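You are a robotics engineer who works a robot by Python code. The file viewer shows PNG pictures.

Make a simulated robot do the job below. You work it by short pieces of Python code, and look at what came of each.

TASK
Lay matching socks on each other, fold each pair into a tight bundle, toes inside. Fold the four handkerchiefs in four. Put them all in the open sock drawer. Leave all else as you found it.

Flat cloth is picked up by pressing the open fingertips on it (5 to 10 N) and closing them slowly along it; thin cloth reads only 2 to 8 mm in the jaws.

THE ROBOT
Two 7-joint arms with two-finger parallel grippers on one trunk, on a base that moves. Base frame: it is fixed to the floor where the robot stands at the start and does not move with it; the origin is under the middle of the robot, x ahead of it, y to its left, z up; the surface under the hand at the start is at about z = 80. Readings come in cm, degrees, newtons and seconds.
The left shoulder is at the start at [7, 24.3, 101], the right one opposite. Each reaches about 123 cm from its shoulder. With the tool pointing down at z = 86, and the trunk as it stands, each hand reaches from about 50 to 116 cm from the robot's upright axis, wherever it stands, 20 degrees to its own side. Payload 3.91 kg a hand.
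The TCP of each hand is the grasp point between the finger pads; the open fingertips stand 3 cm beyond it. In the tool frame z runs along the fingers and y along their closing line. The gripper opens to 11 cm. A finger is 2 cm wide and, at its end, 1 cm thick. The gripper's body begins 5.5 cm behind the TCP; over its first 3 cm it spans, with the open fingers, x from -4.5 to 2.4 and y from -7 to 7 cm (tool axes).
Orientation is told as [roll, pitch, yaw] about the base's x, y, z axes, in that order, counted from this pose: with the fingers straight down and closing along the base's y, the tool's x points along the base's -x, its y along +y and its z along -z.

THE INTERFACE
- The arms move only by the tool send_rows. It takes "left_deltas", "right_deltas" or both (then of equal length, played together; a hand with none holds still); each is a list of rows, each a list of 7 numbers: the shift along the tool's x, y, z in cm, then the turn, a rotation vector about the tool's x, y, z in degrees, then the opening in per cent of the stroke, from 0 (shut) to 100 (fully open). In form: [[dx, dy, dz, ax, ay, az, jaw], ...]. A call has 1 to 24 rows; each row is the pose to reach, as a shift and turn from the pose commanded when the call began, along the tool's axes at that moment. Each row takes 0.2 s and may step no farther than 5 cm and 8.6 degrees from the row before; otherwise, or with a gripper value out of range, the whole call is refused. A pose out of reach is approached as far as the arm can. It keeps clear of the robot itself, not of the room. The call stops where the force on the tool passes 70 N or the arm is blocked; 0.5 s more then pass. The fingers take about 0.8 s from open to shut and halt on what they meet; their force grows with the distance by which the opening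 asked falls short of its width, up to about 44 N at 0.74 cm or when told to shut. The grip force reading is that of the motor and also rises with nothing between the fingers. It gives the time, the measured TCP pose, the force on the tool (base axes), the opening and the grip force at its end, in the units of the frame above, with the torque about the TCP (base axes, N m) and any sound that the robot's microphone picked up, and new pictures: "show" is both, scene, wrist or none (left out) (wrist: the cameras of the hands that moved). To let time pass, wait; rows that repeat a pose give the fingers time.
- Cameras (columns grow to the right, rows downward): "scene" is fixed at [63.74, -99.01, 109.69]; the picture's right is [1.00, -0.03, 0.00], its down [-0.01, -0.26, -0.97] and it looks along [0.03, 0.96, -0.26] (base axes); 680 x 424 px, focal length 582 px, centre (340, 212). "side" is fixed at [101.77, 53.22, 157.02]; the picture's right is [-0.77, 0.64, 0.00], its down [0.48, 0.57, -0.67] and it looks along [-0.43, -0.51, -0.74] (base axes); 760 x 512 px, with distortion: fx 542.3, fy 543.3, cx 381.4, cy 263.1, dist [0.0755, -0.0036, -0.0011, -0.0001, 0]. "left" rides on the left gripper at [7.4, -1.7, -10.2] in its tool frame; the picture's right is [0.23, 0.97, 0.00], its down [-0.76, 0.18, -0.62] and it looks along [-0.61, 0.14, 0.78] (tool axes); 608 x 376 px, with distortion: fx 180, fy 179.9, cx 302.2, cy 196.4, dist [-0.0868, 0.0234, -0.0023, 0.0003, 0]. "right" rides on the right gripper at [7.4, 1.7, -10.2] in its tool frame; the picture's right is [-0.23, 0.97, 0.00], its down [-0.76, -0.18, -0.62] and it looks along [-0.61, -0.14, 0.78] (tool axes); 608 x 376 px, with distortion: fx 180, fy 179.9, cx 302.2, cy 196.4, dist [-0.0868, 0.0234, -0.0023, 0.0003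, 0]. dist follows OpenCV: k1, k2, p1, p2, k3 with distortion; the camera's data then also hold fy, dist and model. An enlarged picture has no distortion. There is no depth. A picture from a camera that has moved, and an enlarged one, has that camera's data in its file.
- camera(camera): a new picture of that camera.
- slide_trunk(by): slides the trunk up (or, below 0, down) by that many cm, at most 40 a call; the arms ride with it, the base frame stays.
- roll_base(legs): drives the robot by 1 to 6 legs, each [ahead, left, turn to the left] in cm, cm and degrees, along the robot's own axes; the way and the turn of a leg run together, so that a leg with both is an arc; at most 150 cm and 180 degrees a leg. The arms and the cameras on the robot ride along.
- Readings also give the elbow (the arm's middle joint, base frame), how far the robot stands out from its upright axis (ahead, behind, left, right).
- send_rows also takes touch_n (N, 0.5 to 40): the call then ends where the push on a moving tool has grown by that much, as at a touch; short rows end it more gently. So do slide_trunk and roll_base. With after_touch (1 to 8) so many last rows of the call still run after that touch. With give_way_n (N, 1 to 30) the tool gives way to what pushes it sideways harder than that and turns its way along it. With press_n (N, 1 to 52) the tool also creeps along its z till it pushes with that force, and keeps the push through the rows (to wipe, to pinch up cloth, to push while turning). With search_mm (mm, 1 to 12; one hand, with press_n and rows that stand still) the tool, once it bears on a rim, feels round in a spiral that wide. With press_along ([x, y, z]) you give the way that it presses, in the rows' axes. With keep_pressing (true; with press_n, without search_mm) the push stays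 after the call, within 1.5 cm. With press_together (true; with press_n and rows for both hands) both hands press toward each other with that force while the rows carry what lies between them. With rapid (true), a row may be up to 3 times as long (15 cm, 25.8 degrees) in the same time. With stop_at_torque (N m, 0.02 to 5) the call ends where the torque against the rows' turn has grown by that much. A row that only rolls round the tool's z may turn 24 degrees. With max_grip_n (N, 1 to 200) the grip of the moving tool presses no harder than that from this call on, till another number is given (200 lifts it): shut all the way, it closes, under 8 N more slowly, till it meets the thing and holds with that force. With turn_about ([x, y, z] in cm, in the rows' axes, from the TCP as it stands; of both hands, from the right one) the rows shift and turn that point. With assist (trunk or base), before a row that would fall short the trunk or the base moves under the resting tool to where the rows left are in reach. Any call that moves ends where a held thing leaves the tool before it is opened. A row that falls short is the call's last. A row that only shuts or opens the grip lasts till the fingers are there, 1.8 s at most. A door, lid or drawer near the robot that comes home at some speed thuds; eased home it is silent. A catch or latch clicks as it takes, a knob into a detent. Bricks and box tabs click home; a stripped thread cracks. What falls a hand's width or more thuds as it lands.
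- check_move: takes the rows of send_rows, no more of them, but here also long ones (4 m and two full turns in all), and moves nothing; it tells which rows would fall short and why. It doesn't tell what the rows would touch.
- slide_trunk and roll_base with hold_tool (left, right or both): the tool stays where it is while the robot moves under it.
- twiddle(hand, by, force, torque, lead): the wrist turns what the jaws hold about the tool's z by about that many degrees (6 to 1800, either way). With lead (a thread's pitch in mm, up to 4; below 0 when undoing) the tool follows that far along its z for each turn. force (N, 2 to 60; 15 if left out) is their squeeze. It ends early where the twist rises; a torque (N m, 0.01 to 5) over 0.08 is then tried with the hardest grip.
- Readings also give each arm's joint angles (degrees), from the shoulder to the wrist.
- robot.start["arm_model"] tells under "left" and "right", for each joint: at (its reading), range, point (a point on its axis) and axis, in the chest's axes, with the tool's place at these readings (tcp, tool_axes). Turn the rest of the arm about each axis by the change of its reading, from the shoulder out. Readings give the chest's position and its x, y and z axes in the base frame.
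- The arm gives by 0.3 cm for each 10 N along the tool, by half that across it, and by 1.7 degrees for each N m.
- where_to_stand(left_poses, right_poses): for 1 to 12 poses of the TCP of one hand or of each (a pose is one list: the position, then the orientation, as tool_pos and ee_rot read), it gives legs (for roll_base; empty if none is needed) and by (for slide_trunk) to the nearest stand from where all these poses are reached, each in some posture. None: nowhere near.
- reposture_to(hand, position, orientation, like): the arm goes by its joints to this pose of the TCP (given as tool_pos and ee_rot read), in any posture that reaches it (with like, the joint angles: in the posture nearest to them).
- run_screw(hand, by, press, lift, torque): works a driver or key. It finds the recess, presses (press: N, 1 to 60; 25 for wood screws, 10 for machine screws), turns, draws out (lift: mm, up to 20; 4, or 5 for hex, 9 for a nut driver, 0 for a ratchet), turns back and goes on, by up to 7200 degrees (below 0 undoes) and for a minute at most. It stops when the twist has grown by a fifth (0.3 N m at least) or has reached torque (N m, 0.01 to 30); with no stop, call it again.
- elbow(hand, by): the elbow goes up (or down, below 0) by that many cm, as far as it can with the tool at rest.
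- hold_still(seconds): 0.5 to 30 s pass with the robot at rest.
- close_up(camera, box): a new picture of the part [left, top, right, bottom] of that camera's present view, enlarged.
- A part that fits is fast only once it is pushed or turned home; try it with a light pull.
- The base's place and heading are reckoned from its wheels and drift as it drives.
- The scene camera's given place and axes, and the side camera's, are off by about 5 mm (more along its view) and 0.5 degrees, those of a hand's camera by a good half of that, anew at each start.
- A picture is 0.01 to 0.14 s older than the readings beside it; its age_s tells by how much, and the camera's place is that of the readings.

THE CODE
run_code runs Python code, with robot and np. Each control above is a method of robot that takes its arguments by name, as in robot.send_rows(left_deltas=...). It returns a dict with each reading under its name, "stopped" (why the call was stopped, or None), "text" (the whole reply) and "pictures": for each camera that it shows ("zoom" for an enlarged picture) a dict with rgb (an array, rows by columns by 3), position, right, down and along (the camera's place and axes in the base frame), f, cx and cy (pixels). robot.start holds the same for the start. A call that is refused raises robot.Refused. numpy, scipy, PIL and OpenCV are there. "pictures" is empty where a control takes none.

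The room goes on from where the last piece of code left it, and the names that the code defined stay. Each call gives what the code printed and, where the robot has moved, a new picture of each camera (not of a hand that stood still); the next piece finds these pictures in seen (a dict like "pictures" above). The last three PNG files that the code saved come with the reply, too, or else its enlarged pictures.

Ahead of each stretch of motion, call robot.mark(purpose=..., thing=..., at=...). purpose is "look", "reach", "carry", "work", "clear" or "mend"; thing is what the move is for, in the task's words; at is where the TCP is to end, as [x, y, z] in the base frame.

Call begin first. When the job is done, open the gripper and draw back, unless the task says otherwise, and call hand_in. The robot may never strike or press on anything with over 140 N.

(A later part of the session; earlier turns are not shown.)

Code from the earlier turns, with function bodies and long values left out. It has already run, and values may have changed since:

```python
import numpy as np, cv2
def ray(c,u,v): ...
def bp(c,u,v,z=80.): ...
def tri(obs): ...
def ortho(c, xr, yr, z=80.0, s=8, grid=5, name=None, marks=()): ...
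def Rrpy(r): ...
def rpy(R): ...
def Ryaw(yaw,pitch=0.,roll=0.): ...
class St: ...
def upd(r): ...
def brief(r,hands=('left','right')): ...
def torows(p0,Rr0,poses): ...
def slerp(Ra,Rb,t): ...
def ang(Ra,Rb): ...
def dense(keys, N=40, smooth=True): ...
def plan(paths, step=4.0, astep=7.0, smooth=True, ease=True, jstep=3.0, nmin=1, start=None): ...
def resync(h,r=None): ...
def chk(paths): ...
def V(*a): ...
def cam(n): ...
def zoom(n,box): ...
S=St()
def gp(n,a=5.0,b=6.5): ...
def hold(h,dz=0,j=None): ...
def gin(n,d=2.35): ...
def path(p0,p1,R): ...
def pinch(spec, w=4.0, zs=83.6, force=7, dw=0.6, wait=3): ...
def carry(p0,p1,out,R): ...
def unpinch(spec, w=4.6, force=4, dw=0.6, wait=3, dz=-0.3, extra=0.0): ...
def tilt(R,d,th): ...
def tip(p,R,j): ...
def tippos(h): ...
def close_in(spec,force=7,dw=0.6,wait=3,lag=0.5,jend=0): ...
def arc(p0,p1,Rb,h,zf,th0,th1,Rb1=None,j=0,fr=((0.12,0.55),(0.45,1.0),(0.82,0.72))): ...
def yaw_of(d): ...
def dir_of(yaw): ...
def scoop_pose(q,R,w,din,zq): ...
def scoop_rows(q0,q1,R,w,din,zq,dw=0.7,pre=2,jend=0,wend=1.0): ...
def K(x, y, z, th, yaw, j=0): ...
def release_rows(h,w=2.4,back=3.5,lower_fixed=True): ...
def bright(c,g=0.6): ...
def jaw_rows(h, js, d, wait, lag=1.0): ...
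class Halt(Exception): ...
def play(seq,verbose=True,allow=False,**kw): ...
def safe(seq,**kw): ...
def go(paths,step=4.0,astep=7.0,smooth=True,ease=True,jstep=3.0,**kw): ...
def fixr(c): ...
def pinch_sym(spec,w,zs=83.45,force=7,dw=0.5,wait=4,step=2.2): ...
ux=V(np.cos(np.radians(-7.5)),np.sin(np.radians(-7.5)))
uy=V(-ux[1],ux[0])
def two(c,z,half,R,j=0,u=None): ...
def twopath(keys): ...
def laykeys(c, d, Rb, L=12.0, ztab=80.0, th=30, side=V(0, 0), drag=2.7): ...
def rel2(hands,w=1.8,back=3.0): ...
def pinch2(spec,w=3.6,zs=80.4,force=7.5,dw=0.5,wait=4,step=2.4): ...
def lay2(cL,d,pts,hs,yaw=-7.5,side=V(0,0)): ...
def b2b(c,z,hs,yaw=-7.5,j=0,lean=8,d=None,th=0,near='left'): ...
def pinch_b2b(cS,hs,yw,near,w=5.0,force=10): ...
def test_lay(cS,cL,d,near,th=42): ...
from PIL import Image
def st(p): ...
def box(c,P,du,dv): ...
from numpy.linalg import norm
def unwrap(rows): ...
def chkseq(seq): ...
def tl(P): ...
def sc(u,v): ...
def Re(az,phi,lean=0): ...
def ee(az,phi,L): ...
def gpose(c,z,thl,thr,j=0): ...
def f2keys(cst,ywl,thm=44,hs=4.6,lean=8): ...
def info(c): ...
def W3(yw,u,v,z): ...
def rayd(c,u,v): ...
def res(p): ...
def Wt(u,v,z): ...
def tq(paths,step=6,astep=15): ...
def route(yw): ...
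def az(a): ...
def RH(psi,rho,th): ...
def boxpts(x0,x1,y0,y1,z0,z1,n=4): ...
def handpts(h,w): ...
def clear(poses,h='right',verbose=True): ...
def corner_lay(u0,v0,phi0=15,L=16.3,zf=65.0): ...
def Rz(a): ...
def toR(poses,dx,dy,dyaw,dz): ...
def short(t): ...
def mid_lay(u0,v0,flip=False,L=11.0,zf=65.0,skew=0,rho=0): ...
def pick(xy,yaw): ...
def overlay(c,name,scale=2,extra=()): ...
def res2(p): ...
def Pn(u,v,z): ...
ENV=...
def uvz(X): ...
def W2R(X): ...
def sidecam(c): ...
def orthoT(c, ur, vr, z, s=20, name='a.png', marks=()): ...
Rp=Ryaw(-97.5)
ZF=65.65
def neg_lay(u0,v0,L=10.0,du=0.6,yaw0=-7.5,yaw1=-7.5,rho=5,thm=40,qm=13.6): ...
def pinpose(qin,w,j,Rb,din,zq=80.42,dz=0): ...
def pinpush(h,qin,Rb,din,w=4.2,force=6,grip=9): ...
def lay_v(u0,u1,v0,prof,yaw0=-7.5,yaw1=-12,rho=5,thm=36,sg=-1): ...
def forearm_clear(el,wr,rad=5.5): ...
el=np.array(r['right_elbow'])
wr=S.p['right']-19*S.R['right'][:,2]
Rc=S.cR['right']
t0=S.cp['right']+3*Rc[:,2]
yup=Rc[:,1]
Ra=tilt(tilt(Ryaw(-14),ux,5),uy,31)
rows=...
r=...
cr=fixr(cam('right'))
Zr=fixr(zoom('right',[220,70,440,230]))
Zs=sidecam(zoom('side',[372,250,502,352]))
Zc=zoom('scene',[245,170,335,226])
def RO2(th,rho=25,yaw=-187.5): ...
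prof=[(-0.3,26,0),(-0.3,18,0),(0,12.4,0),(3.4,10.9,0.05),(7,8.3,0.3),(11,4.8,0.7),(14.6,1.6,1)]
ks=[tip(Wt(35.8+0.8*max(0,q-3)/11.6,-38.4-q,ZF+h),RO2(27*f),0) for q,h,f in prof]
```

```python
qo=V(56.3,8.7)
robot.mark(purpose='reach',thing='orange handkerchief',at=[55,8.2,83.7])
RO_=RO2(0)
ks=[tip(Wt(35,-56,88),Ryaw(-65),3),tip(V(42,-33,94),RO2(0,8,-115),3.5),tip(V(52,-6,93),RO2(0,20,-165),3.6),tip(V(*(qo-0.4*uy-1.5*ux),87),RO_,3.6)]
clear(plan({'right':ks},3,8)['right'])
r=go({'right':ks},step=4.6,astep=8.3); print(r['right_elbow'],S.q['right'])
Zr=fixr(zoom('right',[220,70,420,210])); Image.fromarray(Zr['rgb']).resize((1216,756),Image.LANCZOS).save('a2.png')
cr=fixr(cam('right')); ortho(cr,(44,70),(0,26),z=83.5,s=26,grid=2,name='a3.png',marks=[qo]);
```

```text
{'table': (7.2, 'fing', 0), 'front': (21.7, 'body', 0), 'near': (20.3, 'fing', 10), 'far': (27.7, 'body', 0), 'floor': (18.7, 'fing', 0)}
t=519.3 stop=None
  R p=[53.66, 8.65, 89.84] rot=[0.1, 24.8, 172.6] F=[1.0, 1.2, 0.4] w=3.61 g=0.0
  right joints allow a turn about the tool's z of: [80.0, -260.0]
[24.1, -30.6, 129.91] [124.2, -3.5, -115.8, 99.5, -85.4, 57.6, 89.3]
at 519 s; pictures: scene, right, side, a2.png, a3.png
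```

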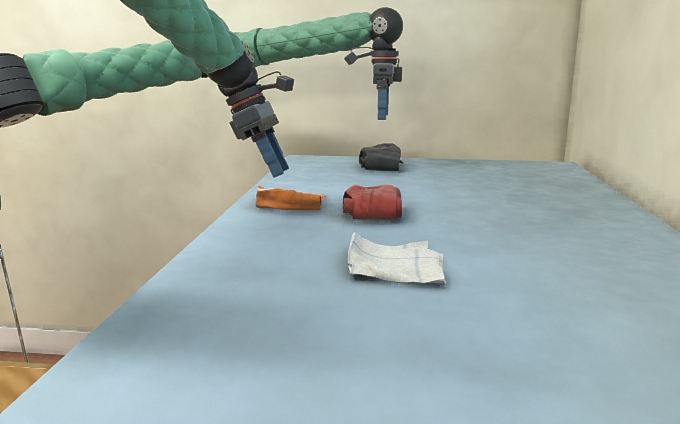

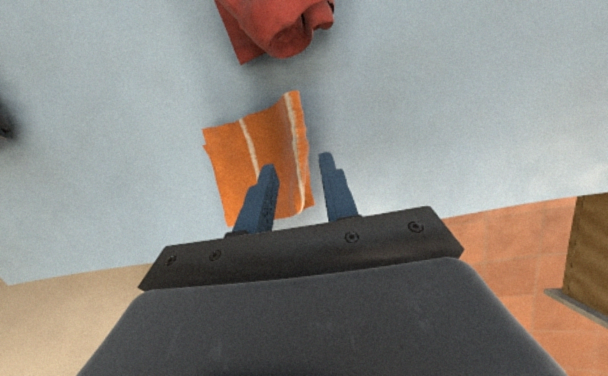

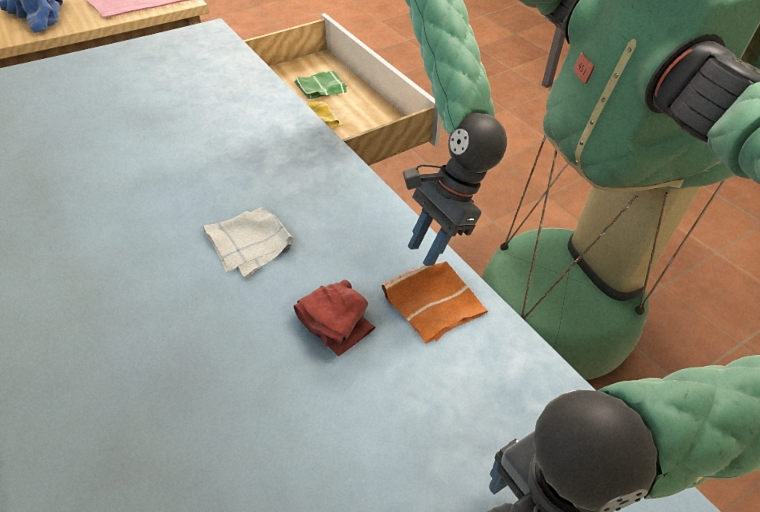

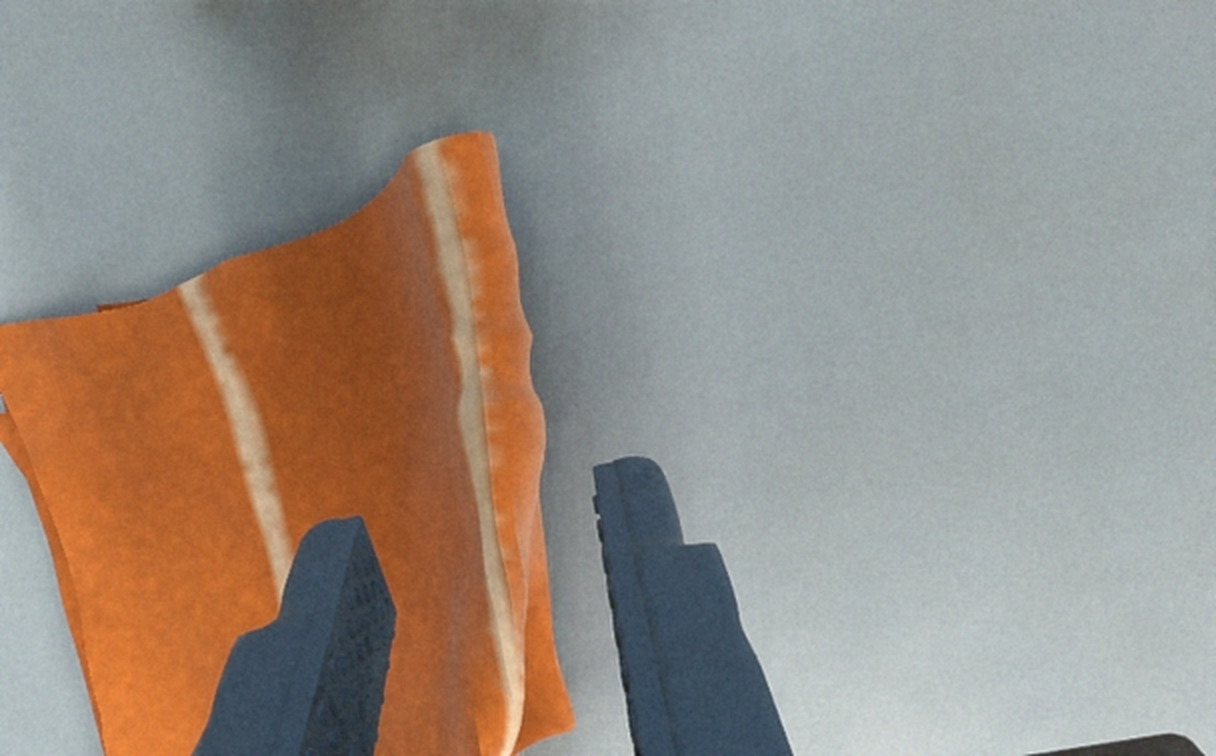

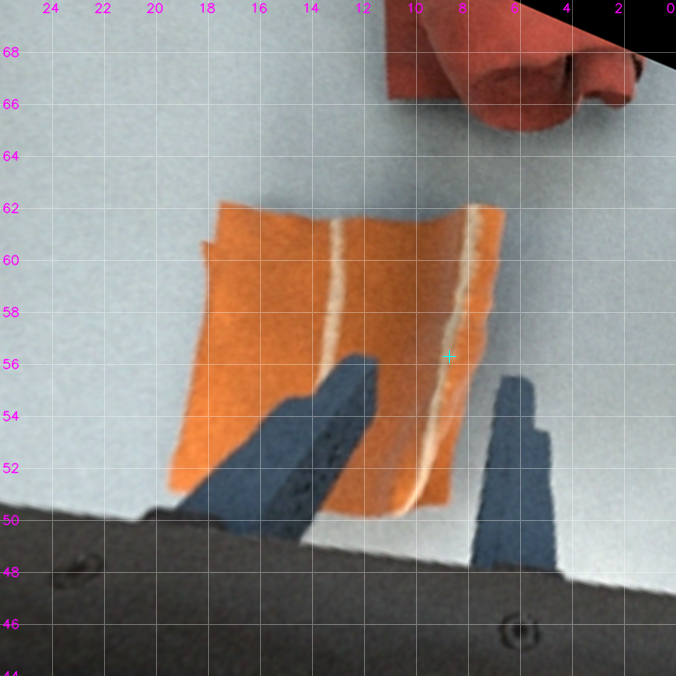

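```python
RO_=RO2(0,yaw=-189.5); qo=V(56.6,8.45)
robot.mark(purpose='reach',thing='orange handkerchief',at=[55.3,8.6,83.7])
go({'right':[tip(V(*(qo-1.0*ux),83.5),RO_,3.5),tip(V(*qo,80.95),RO_,3.5)]},step=2.4,verbose=False)
p=S.cp['right']
r=play({'right':[(p,RO_,2.6),(p+V(*(0.15*uy),0),RO_,1.8),(p+V(*(0.3*uy),0),RO_,1.2),(p+V(*(0.4*uy),0),RO_,0),(p+V(*(0.4*uy),0),RO_,0)]})
t0=tippos('right')
if S.w['right']>0.17:
    robot.mark(purpose='carry',thing='orange handkerchief',at=[50,-25,99.7])
    r=go({'right':[tip(t0+V(0,0.6,3),RO_,0),tip(t0+V(0.3,2.4,9.5),RO2(0),0),tip(t0+V(0,0,15),RO2(0),0),tip(V(52,-25,97),RO2(0),0)]},step=3.4)
    print(r['right_elbow'])
Zr=fixr(zoom('right',[220,70,400,200])); Image.fromarray(Zr['rgb']).save('a2.png')
csn=cam('scene'); Zc=zoom('scene',box(csn,tippos('right')-V(0,0,5),130,82)); Image.fromarray(Zc['rgb']).save('a1.png')
cs=sidecam(cam('side')); Zs=sidecam(zoom('side',box(cs,tippos('right')-V(0,0,5),66,44))); Image.fromarray(Zs['rgb']).save('a3.png')
```

```text
t=522.1 stop=None
  R p=[55.49, 8.97, 83.79] rot=[-1.2, 24.5, 170.0] F=[0.8, 0.0, 3.0] w=0.31 g=12.8
  right joints allow a turn about the tool's z of: [80.0, -260.0]
t=525.8 stop=None
  R p=[50.87, -24.87, 99.68] rot=[0.0, 24.8, 172.4] F=[1.2, 1.0, 0.2] w=0.26 g=11.6
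  right joints allow a turn about the tool's z of: [120.0, -230.0]
[7.2, -57.6, 130.5]
at 527 s; pictures: scene, right, side, a2.png, a1.png, a3.png
```

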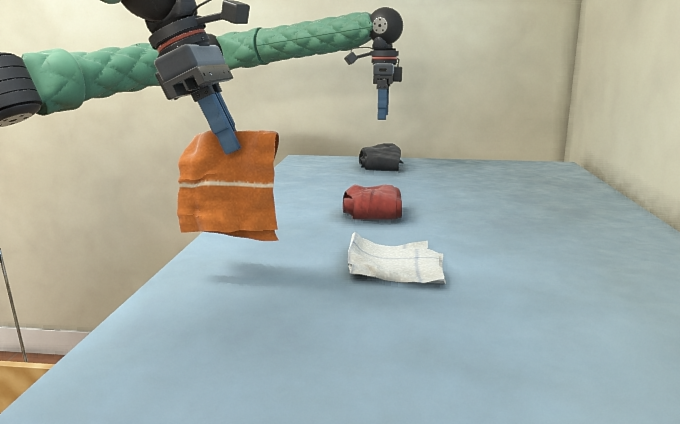

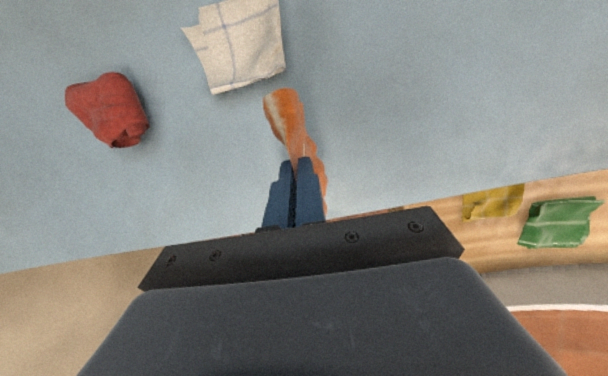

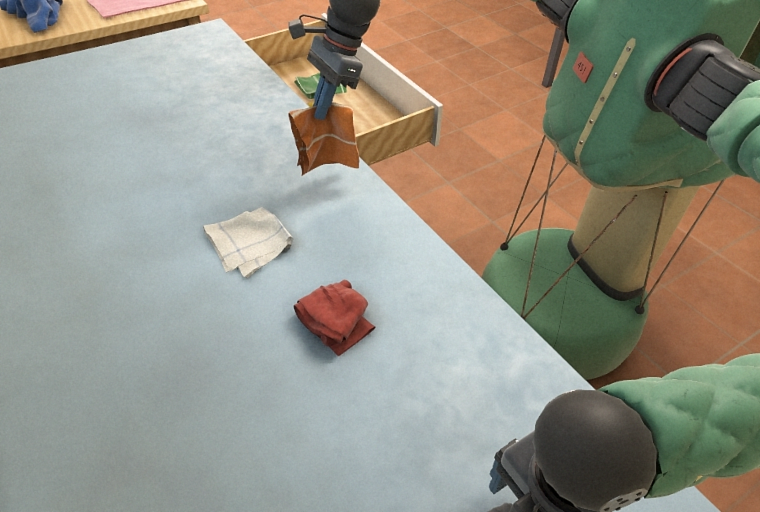

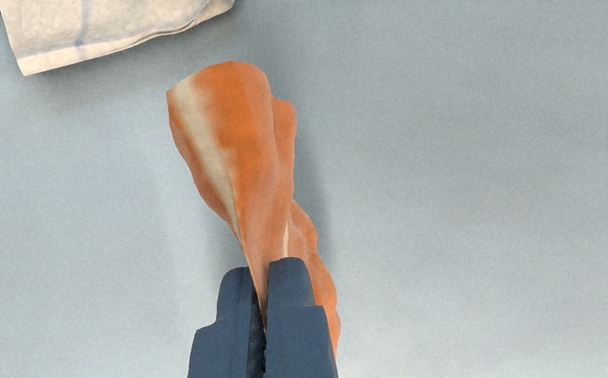

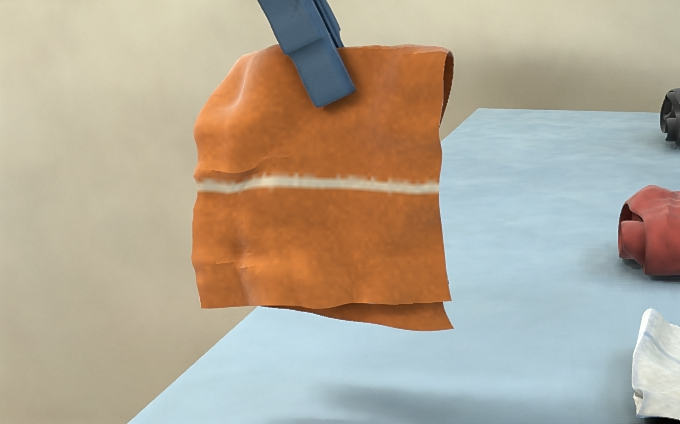

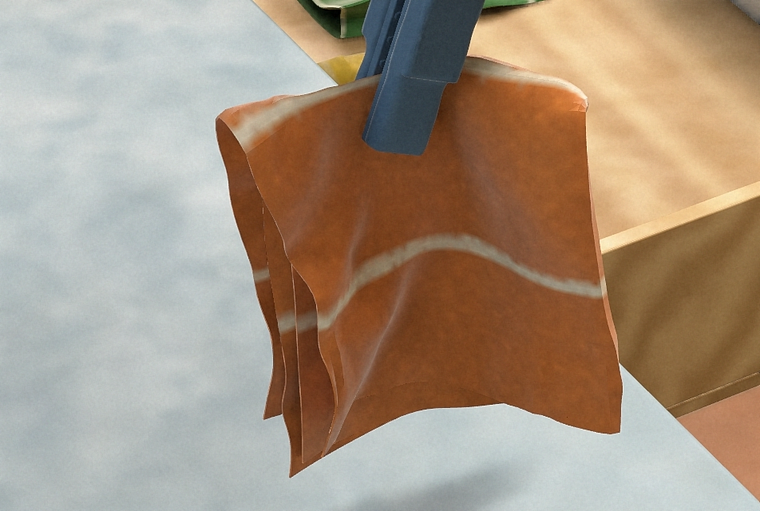

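```python
ks=[tip(Wt(43,-36,96),RO2(0),0),tip(Wt(37,-40.2,90),RO2(0),0),tip(Wt(36.9,-40.0,82),RO2(0),0),tip(Wt(36.9,-39.0,ZF+11.6),RO2(0),0)]
prof=[(3.2,10.0,0.05),(6.4,7.6,0.3),(9.8,4.4,0.7),(12.9,1.7,1)]
kl=[tip(Wt(36.9+0.3*q/13,-39.0-q,ZF+h),RO2(28*f),0) for q,h,f in prof]
clear(plan({'right':ks+kl},3,7)['right']); print(tq({'right':ks+kl},3,7))
robot.mark(purpose='carry',thing='orange handkerchief',at=list(np.round(kl[-1][0],1)))
r=go({'right':ks},step=3.2); el=np.array(r['right_elbow']); print(el,S.q['right'])
wr=kl[-1][0]-19*kl[-1][1][:,2]; fc=forearm_clear(el-V(0,0,12),wr); print(fc)
if fc['front'][0]>9:
    r=go({'right':kl},step=2.4); print(r['right_elbow'],S.q['right'])
Zs=sidecam(zoom('side',[290,60,420,160])); Image.fromarray(Zs['rgb']).save('a1.png')
Zr=fixr(zoom('right',[170,50,410,230])); Image.fromarray(Zr['rgb']).resize((1216,756),Image.LANCZOS).save('a2.png')
```

```text
{'table': (2.3, 'cam', 21), 'front': (11.6, 'ball', 21), 'near': (4.2, 'fing', 15), 'far': (30.2, 'ball', 21), 'floor': (2.9, 'fing', 21)}
(True, '')
t=530.5 stop=None
  R p=[30.18, -43.29, 79.95] rot=[0.1, 24.8, 172.3] F=[1.2, 0.9, 0.0] w=0.26 g=11.6
  right joints allow a turn about the tool's z of: [110.0, -240.0]
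[-14.1 -74.8 110.4] [115.9, 65.0, -124.2, 134.6, -112.9, 62.0, 63.3]
{'table': (16.6, [27.9, -61.3, 85.0]), 'front': (13.9, [17.9, -65.8, 89.1]), 'near': (27.3, [27.9, -61.3, 85.0]), 'far': (31.6, [8.0, -70.4, 93.3]), 'floor': (19.3, [27.9, -61.3, 85.0])}
t=533.6 stop=None
  R p=[28.56, -57.31, 69.66] rot=[-30.3, 22.0, 160.2] F=[1.3, 1.1, -0.1] w=0.26 g=12.1
  right joints allow a turn about the tool's z of: [150.0, -190.0]
[-27.0, -75.7, 101.6] [101.3, 80.6, -121.0, 117.8, -79.6, 37.4, 21.1]
at 534 s; pictures: scene, right, side, a1.png, a2.png
```

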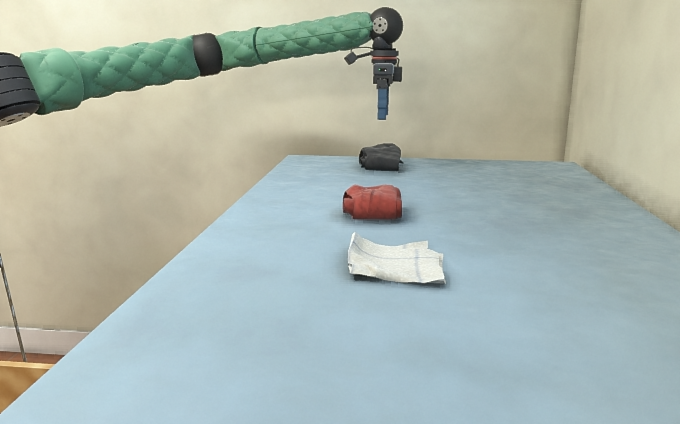

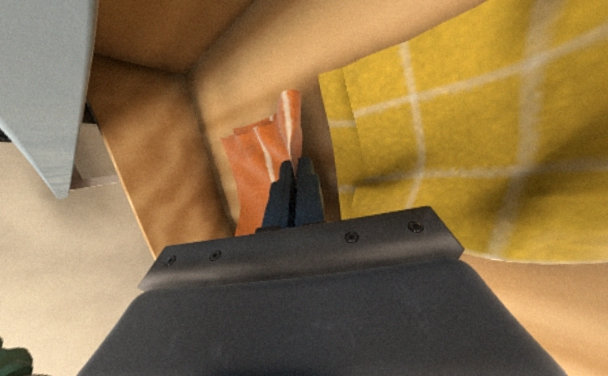

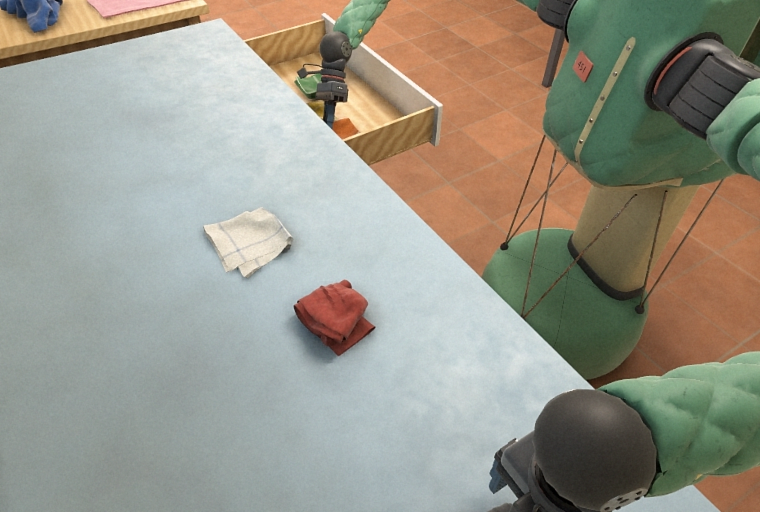

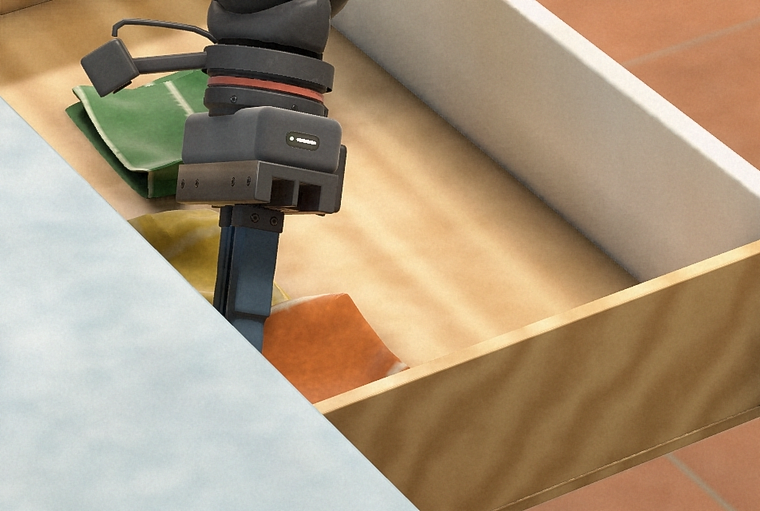

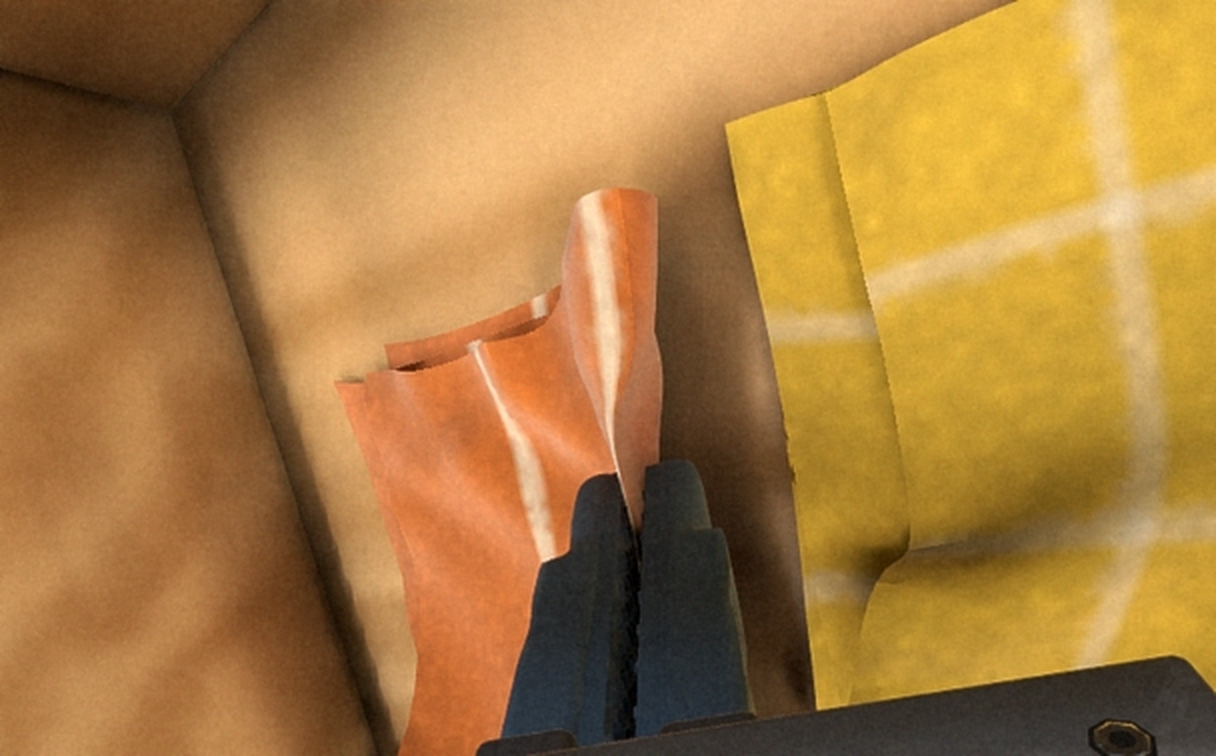

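```python
o,kb=rel2(['right'],w=2.2,back=3.6)
robot.mark(purpose='clear',thing='orange handkerchief',at=list(np.round(Wt(35,-51,77.5),1)))
ks=[kb['right'],tip(Wt(33.5,-53,73.5),tilt(tilt(Ryaw(-165),ux,18),uy,14),4),tip(Wt(33,-52,74.5),tilt(Ryaw(-130),ux,7),6),tip(Wt(35,-51,74.5),Rp,7)]
clear(plan({'right':ks},3,7)['right'])
play(o,verbose=False); r=go({'right':ks},step=3,astep=8.2); print(r['right_elbow'])
cr=fixr(cam('right')); orthoT(cr,(20,52),(-74,-34),ZF+0.5,22,'a2.png')
Zr=fixr(zoom('right',[190,0,430,220])); Image.fromarray(Zr['rgb']).resize((1216,756),Image.LANCZOS).save('a3.png')
Zs=sidecam(zoom('side',[290,85,390,155])); Image.fromarray(Zs['rgb']).save('a1.png')
```

```text
{'table': (2.8, 'cam', 0), 'front': (11.8, 'ball', 0), 'near': (11.5, 'cam', 17), 'far': (30.1, 'ball', 0), 'floor': (3.9, 'fing', 0)}
t=538.1 stop=None
  R p=[28.02, -54.99, 77.43] rot=[-0.1, 0.2, -97.7] F=[0.5, 0.0, -0.1] w=6.97 g=0.0
  right joints allow a turn about the tool's z of: [220.0, -110.0]
[-17.0, -75.5, 107.9]
at 538 s; pictures: scene, right, side, a2.png, a3.png, a1.png
```

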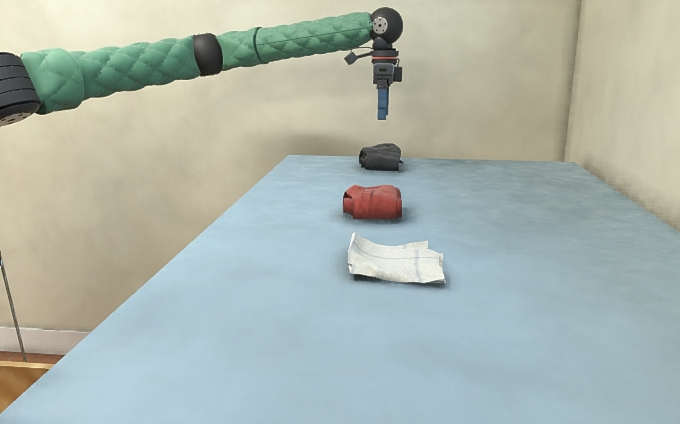

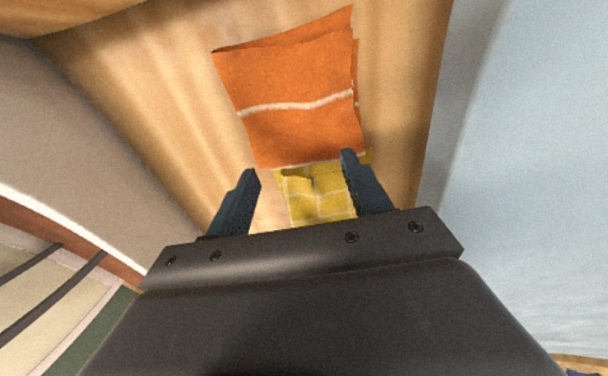

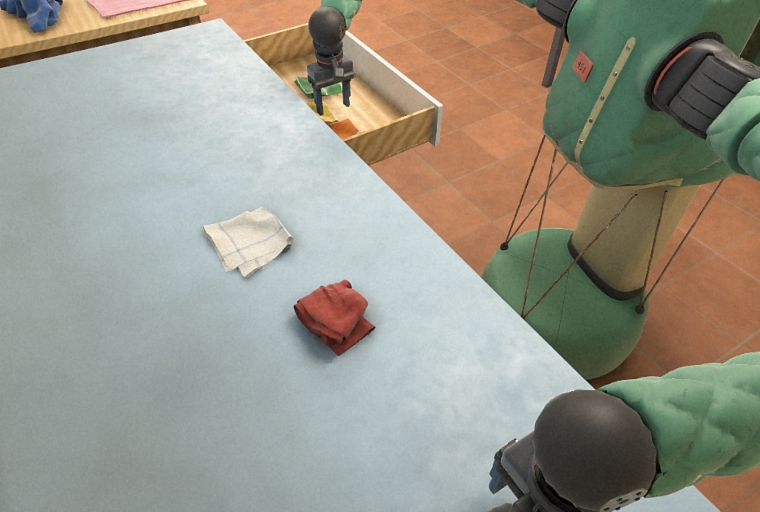

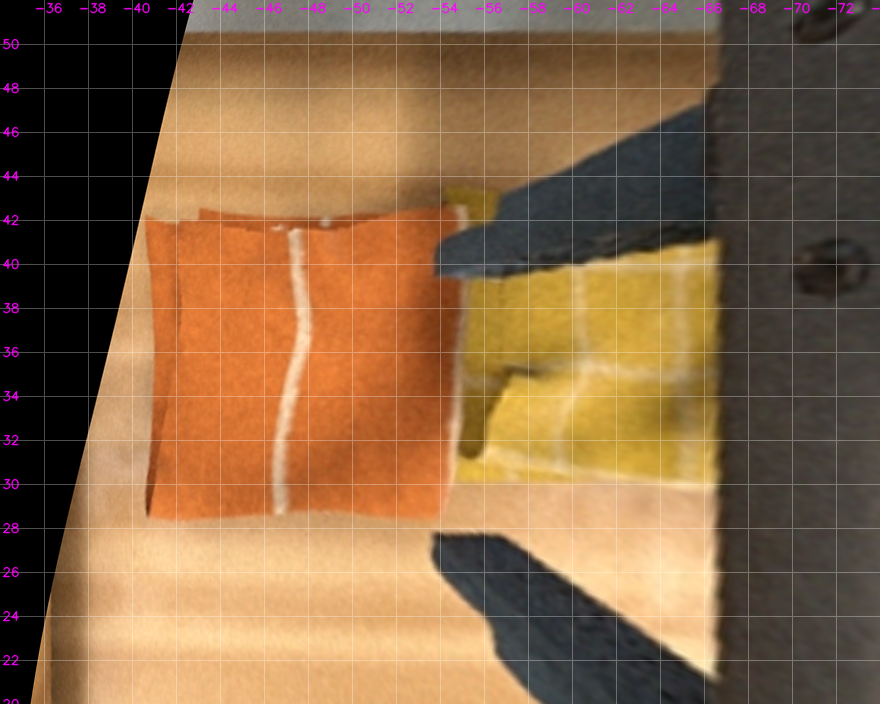

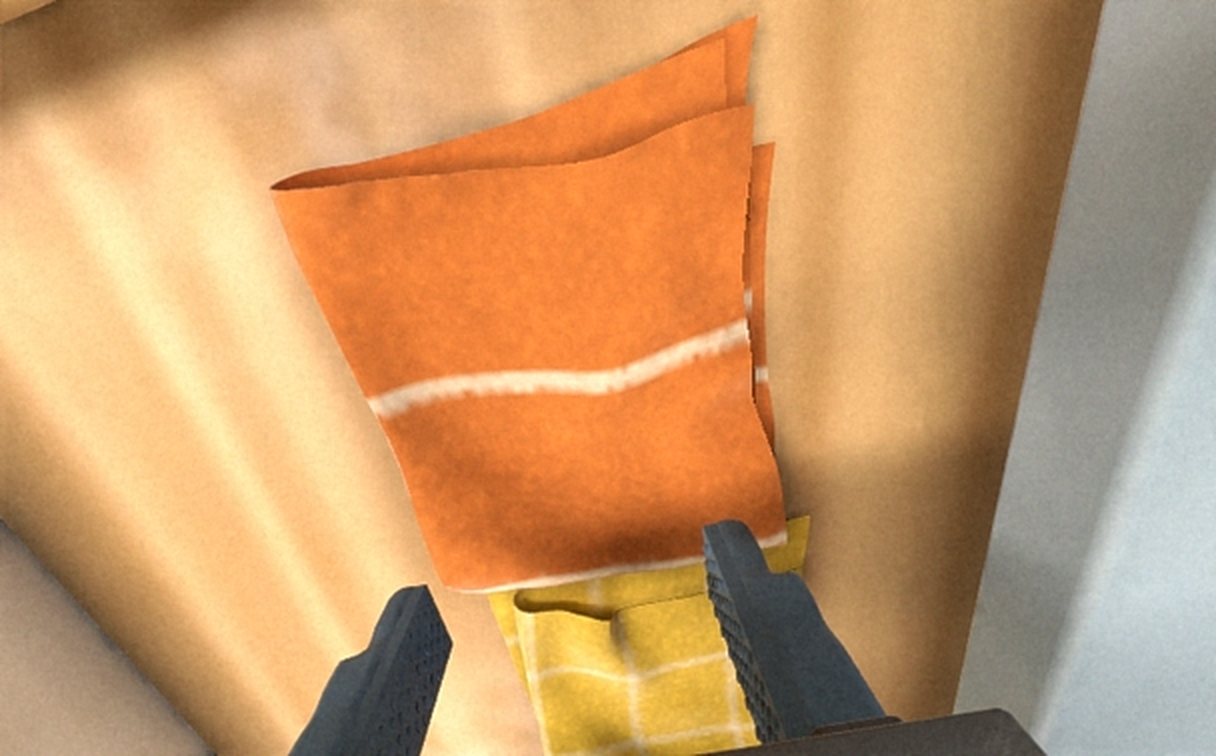

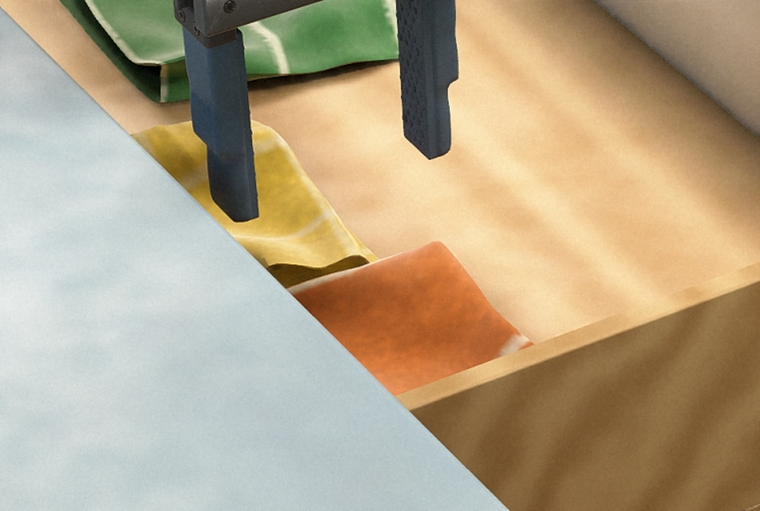

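```python
P,e=tri([(Zs,440,242),(Zr,447/2,587/2)]); print(uvz(P),e)
robot.mark(purpose='work',thing='orange handkerchief',at=list(np.round(Wt(35.2,-52.8,ZF+3.5),1)))
ks=[tip(Wt(35.2,-51.2,70),Rp,6.6),tip(Wt(35.2,-52.0,68),Rp,6.6),tip(Wt(35.2,-52.8,66.6),Rp,6.6)]
clear(plan({'right':ks},3,8)['right'])
r=go({'right':ks},step=2.2); print(r['right_elbow'])
r=play({'right':[hold('right')]*5},press_n=10)
print(uvz(tippos('right')))
go({'right':[tip(Wt(35,-52.8,70),Rp,6.6),tip(Wt(34,-53,76),Ryaw(-90),6)]},step=3.5)
cr=fixr(cam('right')); orthoT(cr,(20,52),(-74,-34),ZF+0.5,22,'a2.png')
Zr=fixr(zoom('right',[190,10,430,220])); Image.fromarray(Zr['rgb']).resize((1216,756),Image.LANCZOS).save('a3.png')
Zs=sidecam(zoom('side',[290,85,390,155])); Image.fromarray(Zs['rgb']).save('a1.png')
```

```text
[ 29.1 -53.4  67.7] [array([-2.9,  0.7]), array([-1.6, -0. ])]
{'table': (1.5, 'body', 1), 'front': (15.6, 'body', 3), 'near': (7.4, 'cam', 2), 'far': (38.9, 'body', 3), 'floor': (3.9, 'fing', 3)}
t=540.0 stop=None
  R p=[27.96, -56.82, 69.51] rot=[-0.4, 0.1, -97.7] F=[0.7, 0.2, 0.1] w=6.38 g=0.1
  right joints allow a turn about the tool's z of: [220.0, -110.0]
[-15.9, -75.6, 105.7]
t=541.9 stop=None
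  R p=[28.03, -56.77, 69.06] rot=[-0.1, 0.0, -97.6] F=[0.4, 0.0, 11.3] w=6.38 g=0.5
  right joints allow a turn about the tool's z of: [220.0, -110.0]
[ 35.2 -52.6  66.1]
t=543.9 stop=None
  R p=[26.65, -57.08, 78.9] rot=[0.0, -0.1, -90.1] F=[0.3, 0.3, 0.1] w=5.96 g=0.1
  right joints allow a turn about the tool's z of: [230.0, -100.0]
at 544 s; pictures: scene, right, side, a2.png, a3.png, a1.png
```

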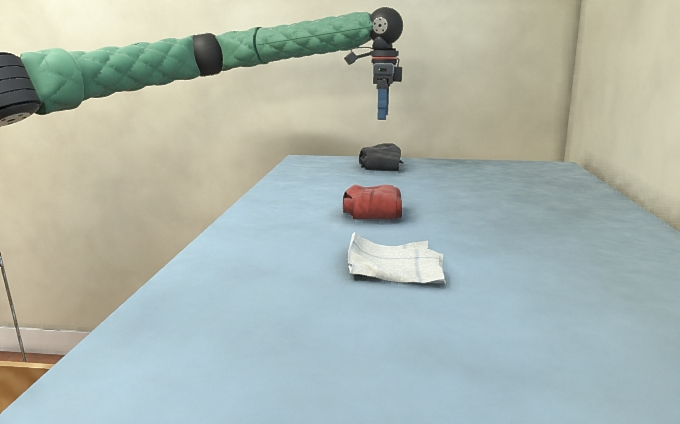

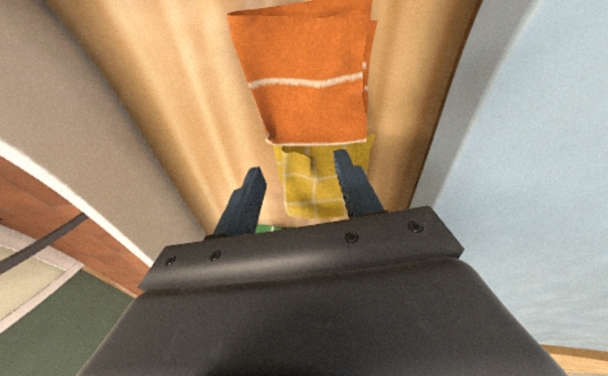

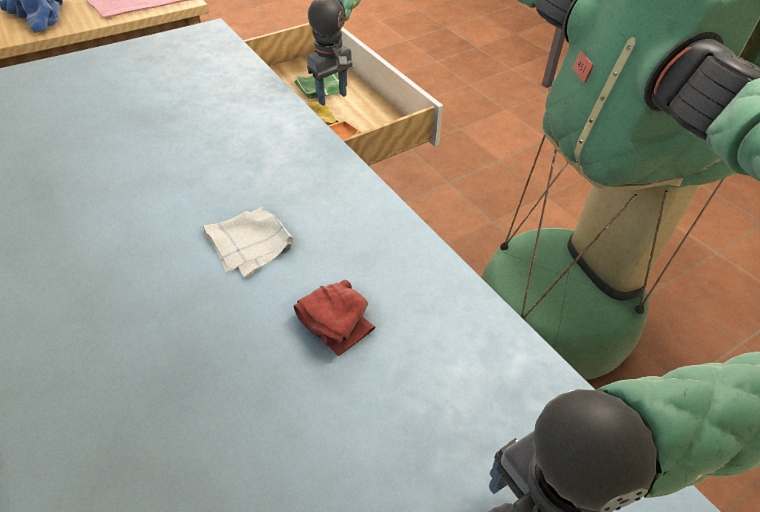

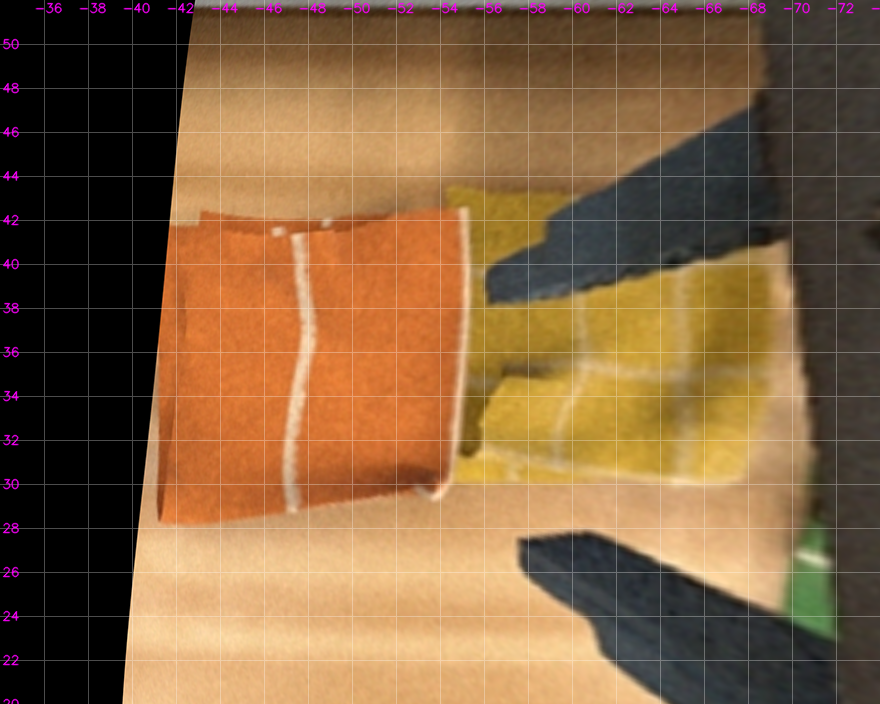

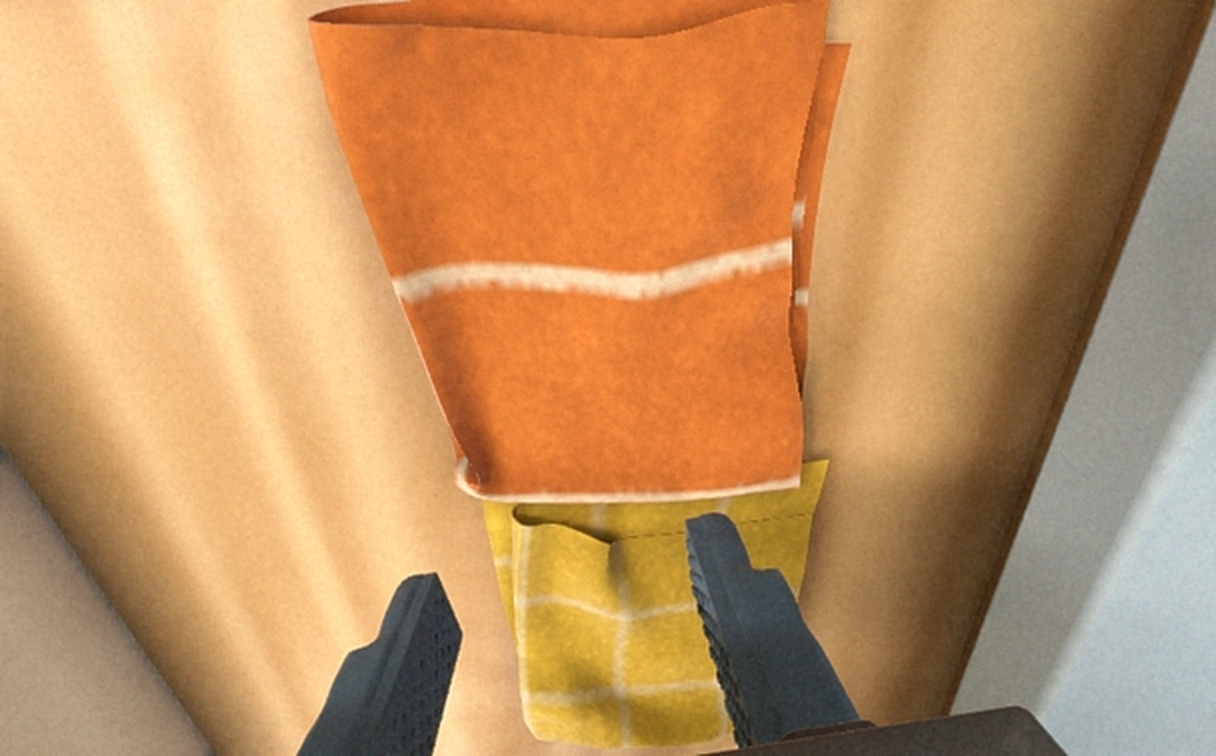

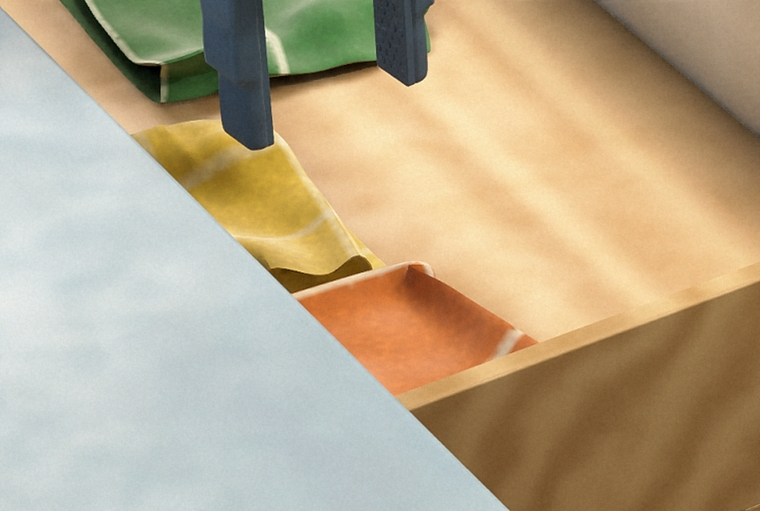

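```python
RW=RH(74.5,0,40); dW=az(74.5)
qs=V(68.3,-26.2)
pre=scoop_pose(qs-2.0*dW,RW,4.0,dW,81.3)
robot.mark(purpose='reach',thing='white handkerchief',at=[67.5,-26.5,83.5])
ks=[tip(Wt(35,-52,85),Ryaw(-72),5),tip(V(45,-46,90),tilt(Ryaw(-45),uy,12),4.5),tip(V(62,-35,87.5),tilt(Ryaw(-22),dW,32),4),pre]
clear(plan({'right':ks},3,8)['right'])
r=go({'right':ks},step=4.4,astep=8.2); print(r['right_elbow'],S.q['right'])
Zr=fixr(zoom('right',[220,50,460,220])); Image.fromarray(Zr['rgb']).resize((1216,756),Image.LANCZOS).save('a2.png')
cr=fixr(cam('right')); ortho(cr,(60,86),(-34,-8),z=81.3,s=26,grid=2,name='a3.png',marks=[qs]);
Zs=sidecam(zoom('side',[195,185,315,285])); Image.fromarray(Zs['rgb']).save('a1.png')
```

```text
{'table': (2.5, 'fing', 21), 'front': (17.1, 'body', 0), 'near': (11.0, 'body', 21), 'far': (39.0, 'body', 0), 'floor': (14.8, 'fing', 0)}
t=547.6 stop=None
  R p=[67.59, -28.62, 84.84] rot=[40.0, 0.0, -15.5] F=[1.0, 0.7, -0.2] w=4.18 g=0.0
  right joints allow a turn about the tool's z of: [350.0, -30.0]
[17.4, -60.2, 102.4] [91.9, 29.6, -94.0, 76.7, -55.6, 61.3, -146.2]
at 548 s; pictures: scene, right, side, a2.png, a3.png, a1.png
```

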